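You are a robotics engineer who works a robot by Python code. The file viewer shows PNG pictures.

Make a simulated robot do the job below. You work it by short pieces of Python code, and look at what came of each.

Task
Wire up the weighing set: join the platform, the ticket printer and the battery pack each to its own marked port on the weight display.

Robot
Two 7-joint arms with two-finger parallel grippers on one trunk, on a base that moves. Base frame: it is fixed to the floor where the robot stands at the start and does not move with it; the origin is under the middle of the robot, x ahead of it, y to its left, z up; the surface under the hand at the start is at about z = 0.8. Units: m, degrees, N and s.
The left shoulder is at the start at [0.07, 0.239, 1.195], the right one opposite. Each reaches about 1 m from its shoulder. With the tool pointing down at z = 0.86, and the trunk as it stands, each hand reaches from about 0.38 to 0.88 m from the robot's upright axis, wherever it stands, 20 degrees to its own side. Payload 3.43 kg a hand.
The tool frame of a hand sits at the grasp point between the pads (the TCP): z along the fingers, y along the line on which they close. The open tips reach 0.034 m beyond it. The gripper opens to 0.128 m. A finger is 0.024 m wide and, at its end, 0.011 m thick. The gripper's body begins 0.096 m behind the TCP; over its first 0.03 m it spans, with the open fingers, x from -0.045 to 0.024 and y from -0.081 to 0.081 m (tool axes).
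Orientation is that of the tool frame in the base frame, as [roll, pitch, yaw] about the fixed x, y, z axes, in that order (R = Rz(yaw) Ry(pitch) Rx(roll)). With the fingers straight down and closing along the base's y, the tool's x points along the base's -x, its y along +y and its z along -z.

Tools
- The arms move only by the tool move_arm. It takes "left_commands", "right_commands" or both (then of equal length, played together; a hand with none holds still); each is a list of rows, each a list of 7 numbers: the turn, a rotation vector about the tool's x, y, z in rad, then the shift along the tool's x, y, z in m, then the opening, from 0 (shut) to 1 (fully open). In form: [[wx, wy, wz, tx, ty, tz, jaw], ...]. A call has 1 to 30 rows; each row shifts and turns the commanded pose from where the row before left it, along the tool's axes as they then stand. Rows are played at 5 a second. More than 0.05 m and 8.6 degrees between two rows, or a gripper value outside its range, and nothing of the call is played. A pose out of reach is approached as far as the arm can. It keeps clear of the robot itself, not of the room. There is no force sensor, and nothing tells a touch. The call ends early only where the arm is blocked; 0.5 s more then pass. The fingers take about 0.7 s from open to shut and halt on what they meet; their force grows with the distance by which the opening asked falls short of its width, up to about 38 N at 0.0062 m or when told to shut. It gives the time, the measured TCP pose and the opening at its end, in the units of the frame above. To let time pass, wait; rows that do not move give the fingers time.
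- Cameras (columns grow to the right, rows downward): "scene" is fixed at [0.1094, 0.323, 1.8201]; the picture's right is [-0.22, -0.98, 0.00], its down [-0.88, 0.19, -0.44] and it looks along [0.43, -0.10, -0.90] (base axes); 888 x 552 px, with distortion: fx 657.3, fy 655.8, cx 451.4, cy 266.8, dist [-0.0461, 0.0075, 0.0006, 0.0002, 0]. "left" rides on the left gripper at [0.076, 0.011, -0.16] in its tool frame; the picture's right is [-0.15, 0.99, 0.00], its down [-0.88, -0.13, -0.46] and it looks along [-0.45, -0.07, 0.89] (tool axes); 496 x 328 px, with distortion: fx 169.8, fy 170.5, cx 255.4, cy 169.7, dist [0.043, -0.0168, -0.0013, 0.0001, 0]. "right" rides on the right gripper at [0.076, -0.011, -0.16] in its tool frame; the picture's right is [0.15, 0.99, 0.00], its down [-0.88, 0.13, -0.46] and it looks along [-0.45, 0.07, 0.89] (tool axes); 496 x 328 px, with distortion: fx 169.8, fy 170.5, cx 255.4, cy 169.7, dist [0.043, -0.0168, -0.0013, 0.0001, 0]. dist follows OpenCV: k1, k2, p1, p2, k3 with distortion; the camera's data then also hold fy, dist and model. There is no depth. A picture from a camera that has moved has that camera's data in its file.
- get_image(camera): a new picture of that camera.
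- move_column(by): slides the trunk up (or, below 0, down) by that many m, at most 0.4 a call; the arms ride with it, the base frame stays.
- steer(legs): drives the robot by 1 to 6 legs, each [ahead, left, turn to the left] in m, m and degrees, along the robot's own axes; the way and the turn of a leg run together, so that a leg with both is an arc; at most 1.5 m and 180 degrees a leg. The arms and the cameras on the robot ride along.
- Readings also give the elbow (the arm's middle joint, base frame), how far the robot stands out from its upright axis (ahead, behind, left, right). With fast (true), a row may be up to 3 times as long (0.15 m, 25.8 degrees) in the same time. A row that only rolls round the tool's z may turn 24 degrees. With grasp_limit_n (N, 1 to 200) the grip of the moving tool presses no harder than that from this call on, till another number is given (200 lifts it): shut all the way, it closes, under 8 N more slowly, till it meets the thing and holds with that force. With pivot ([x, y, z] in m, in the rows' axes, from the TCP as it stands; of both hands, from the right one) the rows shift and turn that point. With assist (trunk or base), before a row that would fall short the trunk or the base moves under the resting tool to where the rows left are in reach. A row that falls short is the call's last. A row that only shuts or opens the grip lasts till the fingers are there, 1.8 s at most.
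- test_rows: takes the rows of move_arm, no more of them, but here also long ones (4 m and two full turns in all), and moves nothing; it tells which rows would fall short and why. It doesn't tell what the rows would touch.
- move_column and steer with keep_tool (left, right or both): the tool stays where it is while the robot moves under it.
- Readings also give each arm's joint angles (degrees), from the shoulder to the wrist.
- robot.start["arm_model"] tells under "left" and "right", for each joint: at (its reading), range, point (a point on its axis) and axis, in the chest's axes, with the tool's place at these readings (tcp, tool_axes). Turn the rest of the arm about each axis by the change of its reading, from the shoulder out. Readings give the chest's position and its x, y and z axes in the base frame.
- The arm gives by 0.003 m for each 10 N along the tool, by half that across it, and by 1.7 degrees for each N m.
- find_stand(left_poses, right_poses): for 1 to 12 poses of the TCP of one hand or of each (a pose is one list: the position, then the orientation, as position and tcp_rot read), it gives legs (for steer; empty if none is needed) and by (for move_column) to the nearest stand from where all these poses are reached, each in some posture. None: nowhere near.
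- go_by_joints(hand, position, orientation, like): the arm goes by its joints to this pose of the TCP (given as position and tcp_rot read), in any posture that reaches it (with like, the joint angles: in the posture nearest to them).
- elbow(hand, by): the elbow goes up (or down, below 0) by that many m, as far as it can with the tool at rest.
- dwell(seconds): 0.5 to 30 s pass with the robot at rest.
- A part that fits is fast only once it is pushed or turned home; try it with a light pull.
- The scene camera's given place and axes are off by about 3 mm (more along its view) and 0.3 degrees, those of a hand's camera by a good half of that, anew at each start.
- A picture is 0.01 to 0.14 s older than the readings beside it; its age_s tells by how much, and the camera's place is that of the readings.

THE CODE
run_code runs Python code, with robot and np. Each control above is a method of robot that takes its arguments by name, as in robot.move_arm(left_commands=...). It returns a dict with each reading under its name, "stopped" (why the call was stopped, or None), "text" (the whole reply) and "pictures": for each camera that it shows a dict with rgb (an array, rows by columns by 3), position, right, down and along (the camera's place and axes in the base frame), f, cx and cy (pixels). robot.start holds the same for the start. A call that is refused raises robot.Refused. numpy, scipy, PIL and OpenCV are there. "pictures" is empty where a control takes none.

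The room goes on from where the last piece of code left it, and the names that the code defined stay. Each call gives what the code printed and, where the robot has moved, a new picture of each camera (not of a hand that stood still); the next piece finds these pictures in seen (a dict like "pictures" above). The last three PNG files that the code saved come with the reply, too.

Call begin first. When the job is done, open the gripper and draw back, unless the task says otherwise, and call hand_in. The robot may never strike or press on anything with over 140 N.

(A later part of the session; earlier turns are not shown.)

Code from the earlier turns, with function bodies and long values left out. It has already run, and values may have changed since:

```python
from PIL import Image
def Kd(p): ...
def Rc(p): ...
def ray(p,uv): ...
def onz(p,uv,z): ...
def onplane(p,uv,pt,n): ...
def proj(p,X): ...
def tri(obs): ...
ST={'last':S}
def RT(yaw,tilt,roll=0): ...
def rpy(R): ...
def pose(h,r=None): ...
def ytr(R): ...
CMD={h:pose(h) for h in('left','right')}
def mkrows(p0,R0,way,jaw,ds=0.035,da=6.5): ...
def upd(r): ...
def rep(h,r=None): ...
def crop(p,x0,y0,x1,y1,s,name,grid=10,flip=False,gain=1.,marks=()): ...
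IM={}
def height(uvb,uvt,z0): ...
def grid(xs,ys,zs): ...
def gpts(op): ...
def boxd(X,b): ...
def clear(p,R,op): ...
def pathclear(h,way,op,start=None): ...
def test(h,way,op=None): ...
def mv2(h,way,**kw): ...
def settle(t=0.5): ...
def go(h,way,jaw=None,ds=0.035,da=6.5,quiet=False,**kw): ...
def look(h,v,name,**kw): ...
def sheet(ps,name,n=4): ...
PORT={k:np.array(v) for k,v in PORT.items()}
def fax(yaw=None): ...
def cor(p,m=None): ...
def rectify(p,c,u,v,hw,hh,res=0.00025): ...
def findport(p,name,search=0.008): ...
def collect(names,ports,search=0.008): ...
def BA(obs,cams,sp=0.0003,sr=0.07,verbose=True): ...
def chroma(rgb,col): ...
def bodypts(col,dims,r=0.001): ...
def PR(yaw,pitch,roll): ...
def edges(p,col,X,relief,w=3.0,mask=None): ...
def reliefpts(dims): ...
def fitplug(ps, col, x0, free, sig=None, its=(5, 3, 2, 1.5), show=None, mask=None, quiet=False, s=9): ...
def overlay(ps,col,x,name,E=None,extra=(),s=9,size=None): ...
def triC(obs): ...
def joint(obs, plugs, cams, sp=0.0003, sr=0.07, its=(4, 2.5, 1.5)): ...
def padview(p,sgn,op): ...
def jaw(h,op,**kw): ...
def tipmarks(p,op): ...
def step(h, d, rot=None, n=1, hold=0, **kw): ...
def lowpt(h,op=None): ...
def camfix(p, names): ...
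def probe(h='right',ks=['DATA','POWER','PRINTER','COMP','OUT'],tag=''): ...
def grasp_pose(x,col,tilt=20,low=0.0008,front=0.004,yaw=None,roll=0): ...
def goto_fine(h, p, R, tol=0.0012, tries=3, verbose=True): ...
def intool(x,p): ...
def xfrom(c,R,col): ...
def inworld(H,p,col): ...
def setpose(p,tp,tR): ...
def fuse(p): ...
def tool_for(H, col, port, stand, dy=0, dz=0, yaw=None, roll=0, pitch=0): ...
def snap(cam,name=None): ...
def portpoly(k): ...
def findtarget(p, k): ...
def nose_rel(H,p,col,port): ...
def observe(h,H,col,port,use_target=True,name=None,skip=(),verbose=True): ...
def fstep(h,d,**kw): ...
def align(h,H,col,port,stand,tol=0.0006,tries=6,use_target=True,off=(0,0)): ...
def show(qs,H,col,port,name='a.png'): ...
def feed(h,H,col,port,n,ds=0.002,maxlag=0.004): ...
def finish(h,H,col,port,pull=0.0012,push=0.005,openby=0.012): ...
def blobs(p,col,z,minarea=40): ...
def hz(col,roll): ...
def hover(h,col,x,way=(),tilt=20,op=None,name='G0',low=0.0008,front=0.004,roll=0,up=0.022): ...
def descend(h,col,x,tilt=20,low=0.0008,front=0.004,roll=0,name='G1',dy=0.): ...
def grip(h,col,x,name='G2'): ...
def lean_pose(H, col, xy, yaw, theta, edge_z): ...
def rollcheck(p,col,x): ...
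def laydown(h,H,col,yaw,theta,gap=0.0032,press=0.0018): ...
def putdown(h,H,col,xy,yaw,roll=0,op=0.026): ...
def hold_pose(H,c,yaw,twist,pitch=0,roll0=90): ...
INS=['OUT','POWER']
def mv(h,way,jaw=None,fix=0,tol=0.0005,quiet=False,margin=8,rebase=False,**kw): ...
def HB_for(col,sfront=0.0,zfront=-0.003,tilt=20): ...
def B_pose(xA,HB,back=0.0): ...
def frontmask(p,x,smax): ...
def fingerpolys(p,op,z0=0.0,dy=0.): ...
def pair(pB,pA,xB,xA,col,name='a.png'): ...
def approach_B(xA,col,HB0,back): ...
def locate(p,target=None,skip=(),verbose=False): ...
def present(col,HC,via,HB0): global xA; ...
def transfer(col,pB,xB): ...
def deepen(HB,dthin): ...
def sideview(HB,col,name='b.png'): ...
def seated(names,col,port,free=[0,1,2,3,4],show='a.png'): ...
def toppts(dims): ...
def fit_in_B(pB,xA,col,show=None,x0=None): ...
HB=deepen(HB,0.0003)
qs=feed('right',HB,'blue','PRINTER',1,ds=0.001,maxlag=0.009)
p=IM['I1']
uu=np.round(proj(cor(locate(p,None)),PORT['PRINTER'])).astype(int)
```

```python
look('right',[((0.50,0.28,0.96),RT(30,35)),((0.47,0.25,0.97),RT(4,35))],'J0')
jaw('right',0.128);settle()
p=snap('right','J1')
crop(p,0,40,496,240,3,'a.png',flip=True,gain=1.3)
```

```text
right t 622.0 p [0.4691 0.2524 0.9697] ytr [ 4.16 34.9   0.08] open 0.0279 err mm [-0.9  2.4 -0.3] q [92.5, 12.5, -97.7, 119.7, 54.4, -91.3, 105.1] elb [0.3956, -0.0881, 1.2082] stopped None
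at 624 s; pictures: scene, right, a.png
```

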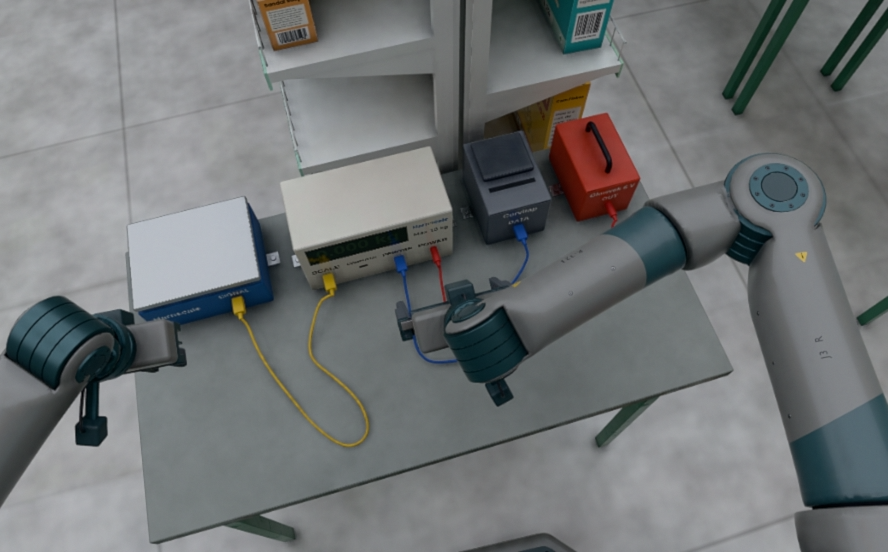

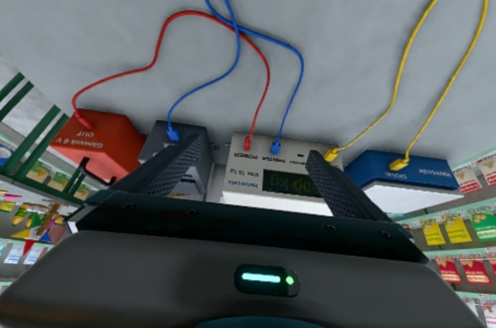

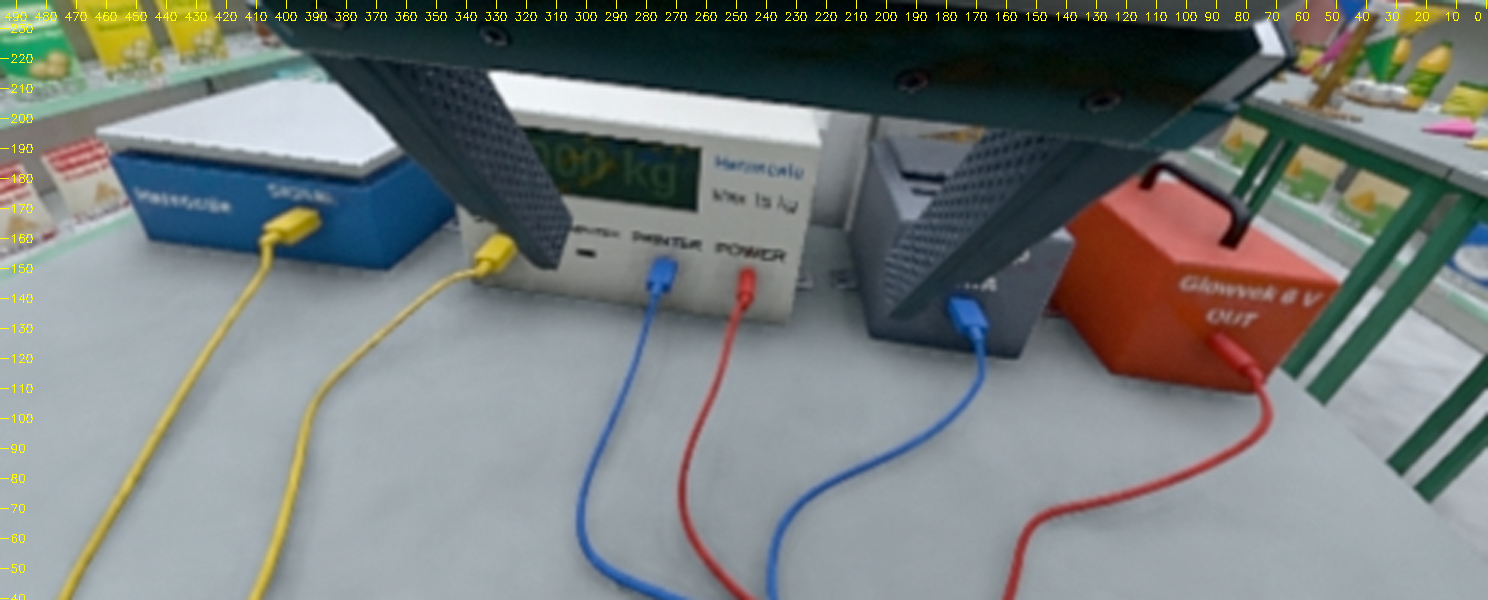

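```python
print({k:np.round(v,4) for k,v in PORT.items()})
jaw('right',0.06)
f_,l_,u_=fax()
for port,col in (('DATA','blue'),('OUT','red')):
    P=PORT[port]-f_*0.075;P[2]=0.925
    look('right',[((P[0]-0.02,P[1],0.96),RT(4,25)),(tuple(P),RT(4,20))],'K'+port)
ims=[]
for port,col in (('DATA','blue'),('OUT','red')):
    p=IM['K'+port]
    try: seated(['K'+port],col,port,free=[0,1],show='c.png')
    except Exception as e: print(port,e)
    uu=np.round(proj(cor(locate(p,None)),PORT[port])).astype(int)
    ims.append(crop(p,uu[0]-30,uu[1]-35,uu[0]+30,uu[1]+25,10,None,flip=True,gain=1.4))
Image.fromarray(np.hstack(ims)).save('a.png')
```

```text
{'SIGNAL': array([0.5994, 0.5802, 0.8453]), 'SCALE': array([0.6103, 0.4306, 0.8453]), 'COMP': array([0.6146, 0.3707, 0.8453]), 'PRINTER': array([0.6189, 0.3107, 0.8454]), 'POWER': array([0.6232, 0.2508, 0.8454]), 'DATA': array([0.6336, 0.101 , 0.8456]), 'OUT': array([ 0.645 , -0.0634,  0.8459])}
right t 626.8 p [0.5585 0.0971 0.925 ] ytr [ 4.03 19.9  -0.19] open 0.0595 err mm [-0.3  1.5  0. ] q [90.2, 31.4, -97.9, 106.1, 68.4, -76.5, 74.5] elb [0.3561, -0.2243, 1.1954] stopped None
right t 629.5 p [ 0.5694 -0.0708  0.9239] ytr [ 3.73 19.9  -0.19] open 0.0595 err mm [-0.8 -2.  -1.1] q [90.5, 49.8, -98.8, 106.0, 71.0, -70.3, 56.8] elb [0.2718, -0.3348, 1.1989] stopped None
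blue c [0.6207 0.1007 0.8456] ypr [4.1 0.  0. ] dims [27. 16.  9.] n [43] rms 0.31 sd [0.29 0.17]
DATA body front (in,left,up) mm [0.6  0.68 0.  ] yaw 0.0 pitch 0.0
red c [ 0.6313 -0.0649  0.8459] ypr [4.1 0.  0. ] dims [27.  11.4 11.4] n [1] rms 0.01 sd [4.46 2.4 ]
OUT body front (in,left,up) mm [-0.31 -0.51  0.  ] yaw 0.0 pitch 0.0
at 629 s; pictures: scene, right, c.png, a.png
```

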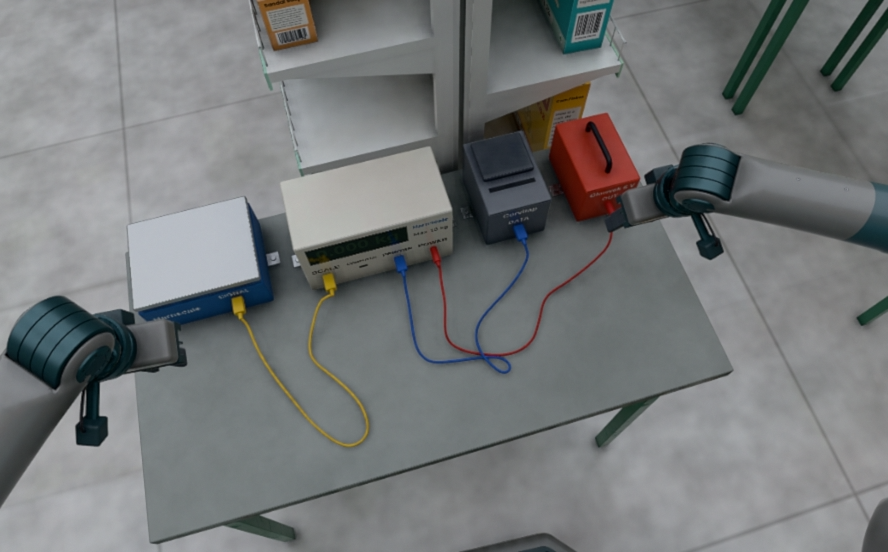

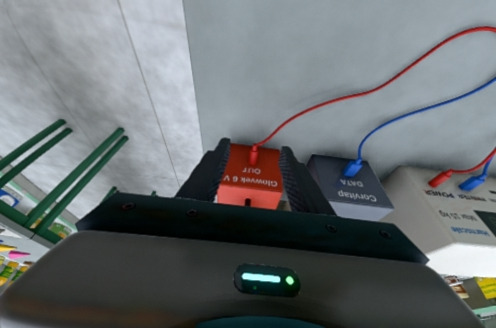

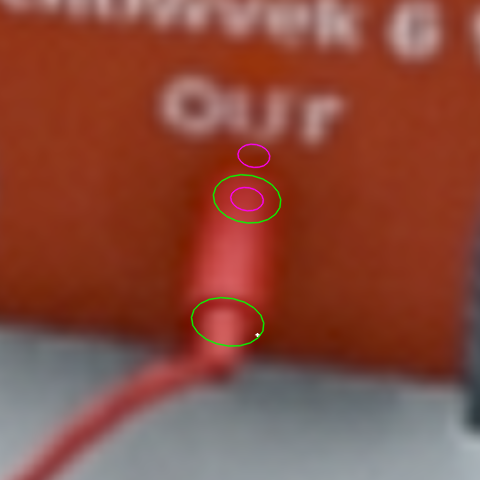

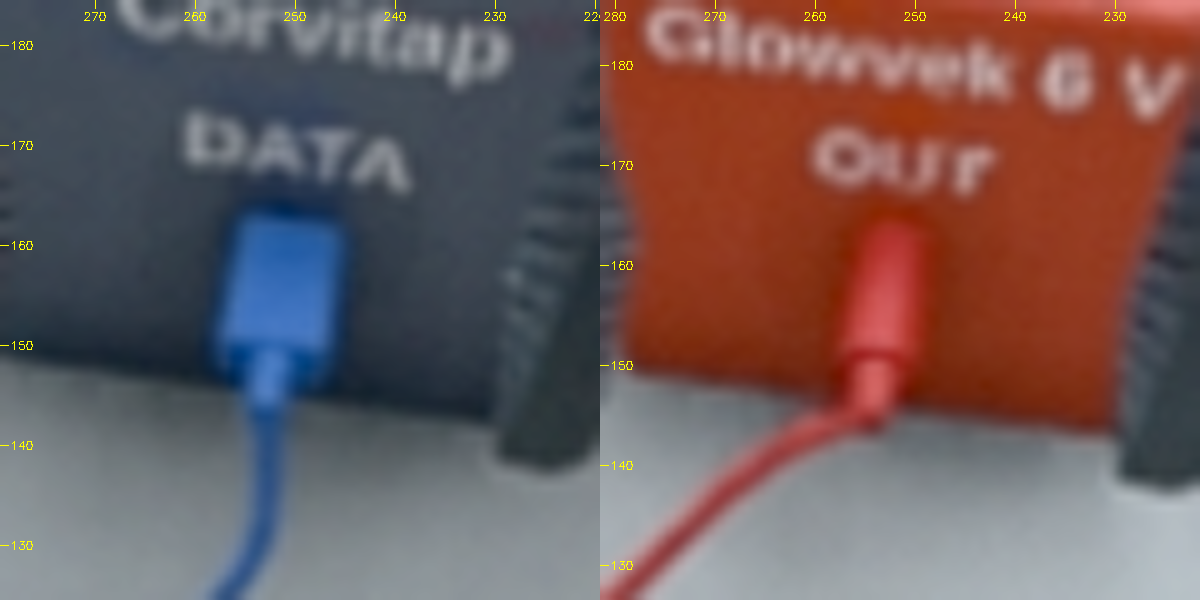

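```python
look('right',[((0.52,-0.07,0.97),RT(4,20)),((0.45,-0.10,1.03),RT(4,20))],'Rp')
jaw('right',0.128)
print(CMD['left'][0], ST['last']['left_tcp_rot'] if 'left_tcp_rot' in ST['last'] else [k for k in ST['last']])
rep('left')
jaw('left',0.06)
f_,l_,u_=fax()
way=[]
P=PORT['SIGNAL']-f_*0.075;P[2]=0.925
print(test('left',[((P[0]-0.03,P[1],0.98),RT(4,20)),(tuple(P),RT(4,20))]))
```

```text
right t 631.5 p [ 0.45   -0.1005  1.0285] ytr [ 3.73 19.9  -0.19] open 0.0595 err mm [ 0.  -0.5 -1.5] q [102.1, 63.0, -94.7, 127.5, 80.4, -81.9, 61.7] elb [0.1894, -0.3934, 1.2376] stopped None
[0.45 0.64 1.02] [179.9, 15.1, 179.8]
left t 632.3 p [0.4476 0.6398 1.0211] ytr [-0.17 15.1   0.1 ] open 0.026 err mm [-2.4 -0.2  1.1] q [72.0, 71.3, -58.5, 118.3, 80.9, -94.6, 43.6] elb [0.1302, 0.8484, 1.1617] stopped None
2 every row is in reach [(52.5, 'fing-plat'), (88.9, 'fing-table'), (94.5, 'fing-disp')]
{'stopped': None, 'text': 'every row is in reach', 'every row is in reach': '', 'pictures': {}}
at 633 s; pictures: scene, right, left
```

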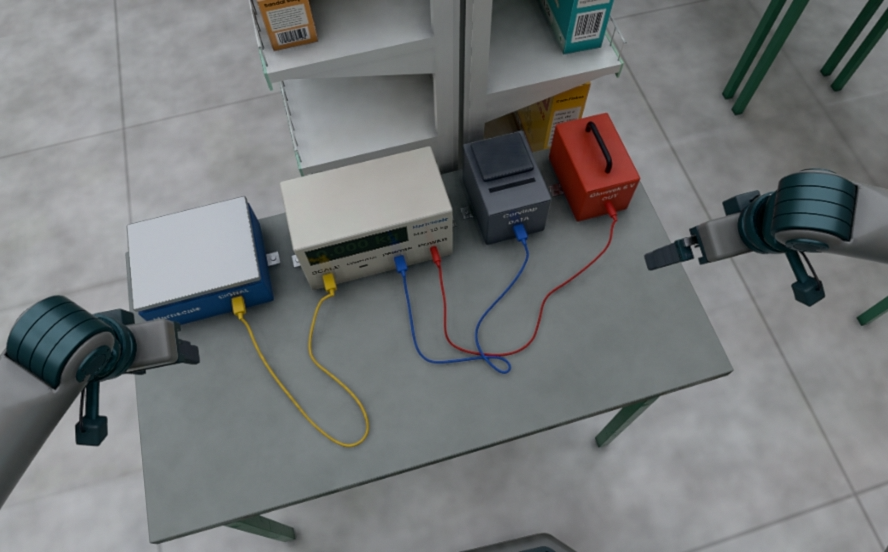

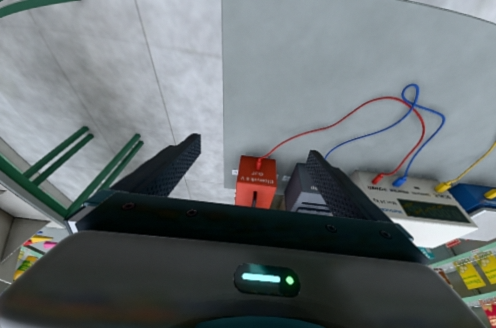

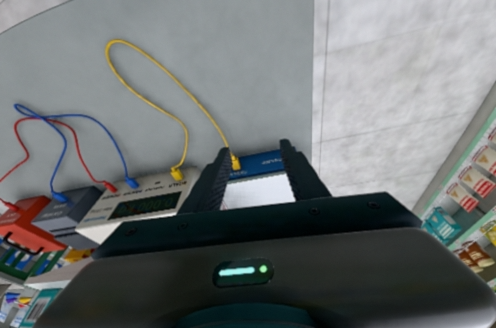

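```python
f_,l_,u_=fax()
for port in ('SIGNAL','SCALE'):
    P=PORT[port]-f_*0.075;P[2]=0.925
    look('left',[((P[0]-0.025,P[1],0.96),RT(4,20)),(tuple(P),RT(4,20))],'K'+port)
look('left',[((0.49,0.45,0.98),RT(4,20)),((0.44,0.62,1.03),RT(4,20))],'Lp')
jaw('left',0.128);r=settle(2.0)
ims=[]
for port in ('SIGNAL','SCALE'):
    p=IM['K'+port]
    try: seated(['K'+port],'yellow',port,free=[0,1],show='c.png')
    except Exception as e: print(port,e)
    uu=np.round(proj(cor(locate(p,None)),PORT[port])).astype(int)
    ims.append(crop(p,uu[0]-30,uu[1]-35,uu[0]+30,uu[1]+25,10,None,flip=True,gain=1.2))
Image.fromarray(np.hstack(ims)).save('a.png')
rep('left');rep('right')
s=robot.get_image(camera='scene')['pictures']['scene']['rgb']
Image.fromarray(s[100:470,110:680]).resize((1425,925),Image.LANCZOS).save('b.png')
```

```text
left t 635.2 p [0.5238 0.573  0.9233] ytr [ 3.87 19.8  -0.09] open 0.0599 err mm [-0.8 -1.8 -1.7] q [64.6, 58.7, -63.4, 112.5, 63.7, -86.9, 53.0] elb [0.1988, 0.8046, 1.1026] stopped None
left t 638.3 p [0.5365 0.4236 0.9263] ytr [ 3.87 19.8  -0.09] open 0.0599 err mm [ 1.  -1.7  1.3] q [68.5, 41.2, -68.0, 113.0, 58.9, -95.8, 68.0] elb [0.2937, 0.7137, 1.0795] stopped None
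left t 641.1 p [0.441  0.6205 1.0288] ytr [ 3.83 19.8  -0.19] open 0.0599 err mm [ 1.   0.5 -1.2] q [69.6, 71.1, -55.0, 124.4, 77.0, -94.7, 52.6] elb [0.1318, 0.8454, 1.1577] stopped None
yellow c [0.5869 0.5789 0.8453] ypr [4.1 0.  0. ] dims [26. 16. 12.] n [43] rms 0.31 sd [0.28 0.17]
SIGNAL body front (in,left,up) mm [ 0.45 -0.44  0.  ] yaw 0.0 pitch 0.0
yellow c [0.5981 0.4287 0.8453] ypr [4.1 0.  0. ] dims [26. 16. 12.] n [43] rms 0.27 sd [0.3  0.13]
SCALE body front (in,left,up) mm [ 0.6 -1.   0. ] yaw 0.0 pitch 0.0
left t 643.9 p [0.4411 0.6206 1.0287] ytr [ 3.9 19.7  0. ] open 0.1279 err mm [ 1.1  0.6 -1.3] q [69.6, 71.1, -55.0, 124.3, 77.1, -94.8, 52.5] elb [0.1328, 0.849, 1.1543] stopped None
right t 643.9 p [ 0.4497 -0.1009  1.0285] ytr [ 3.73 19.8  -0.19] open 0.1276 err mm [-0.3 -0.9 -1.5] q [102.0, 63.0, -94.7, 127.4, 80.4, -81.9, 61.7] elb [0.1876, -0.3951, 1.2407] stopped None
at 644 s; pictures: scene, left, c.png, a.png, b.png
```

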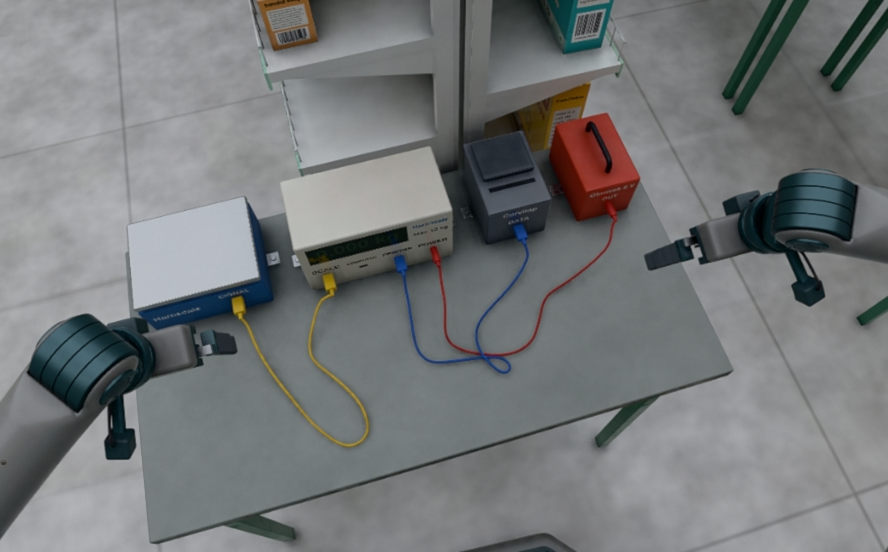

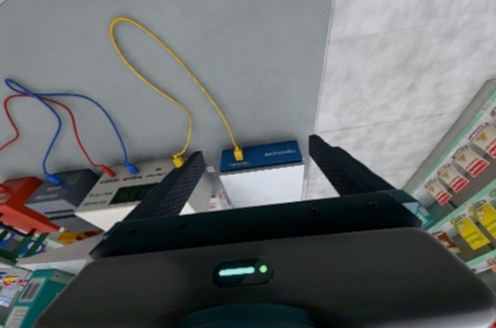

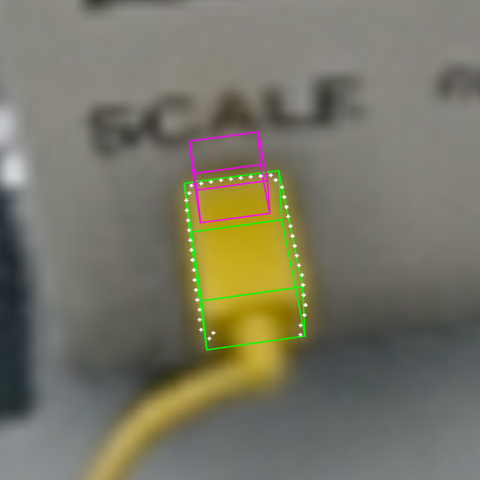

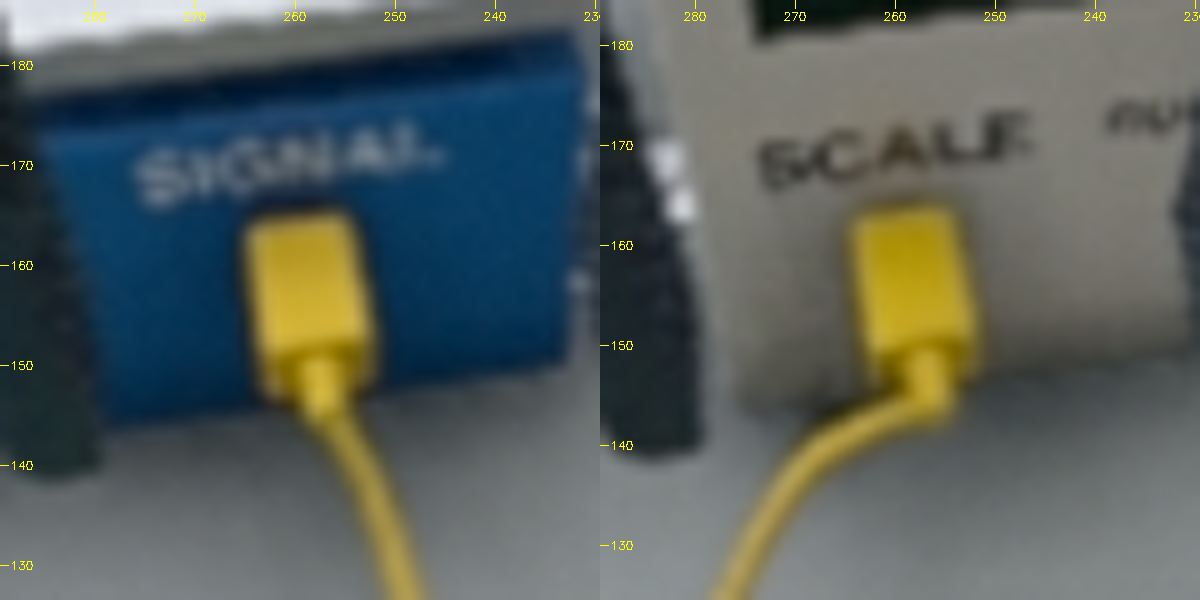

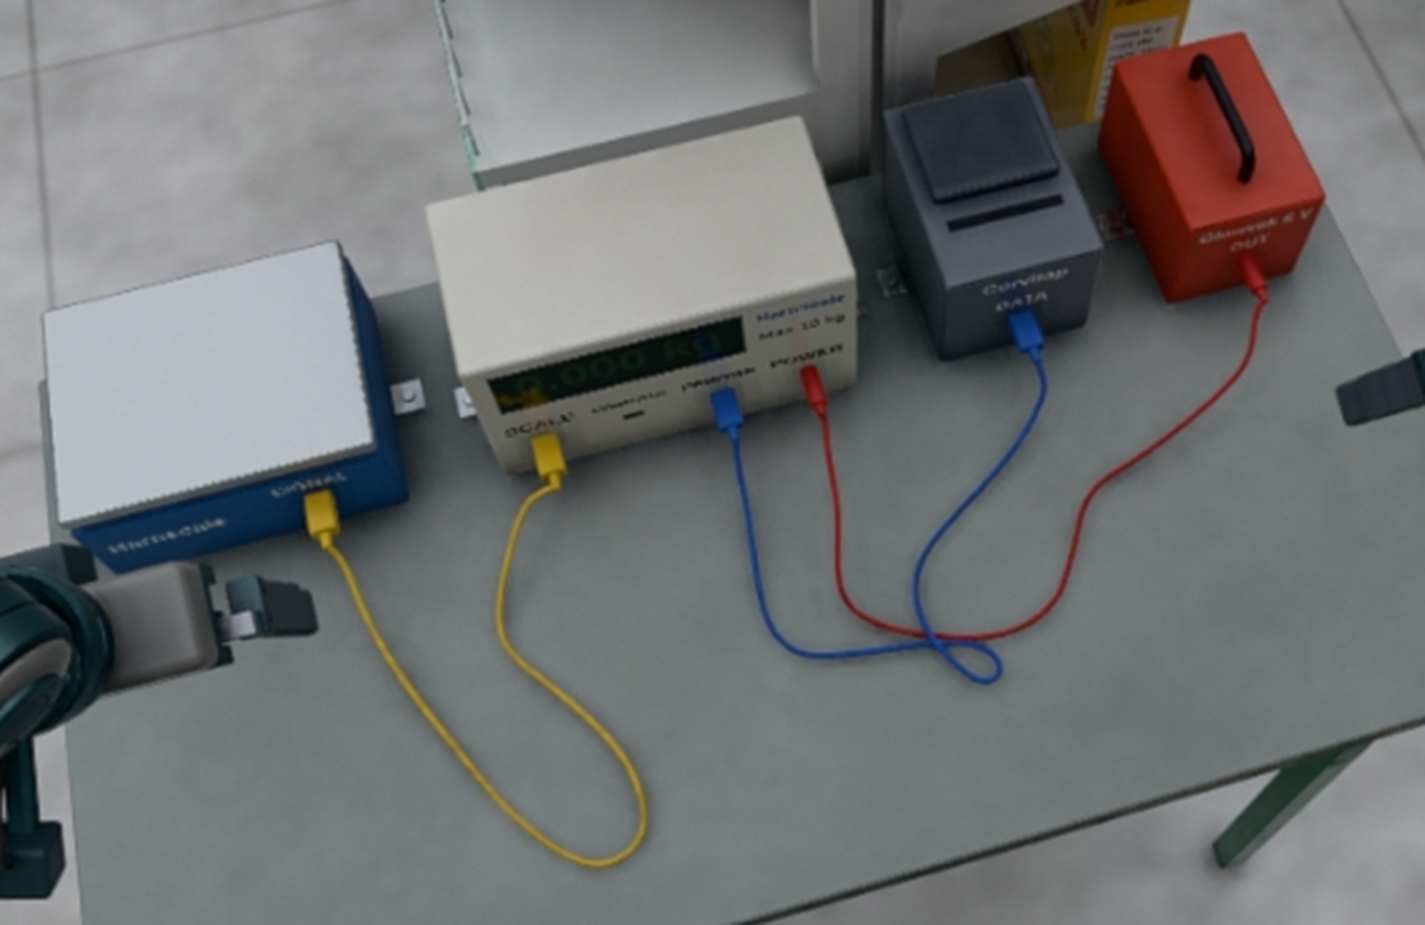

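Request:
hand_in()

```text
Handed in.
```

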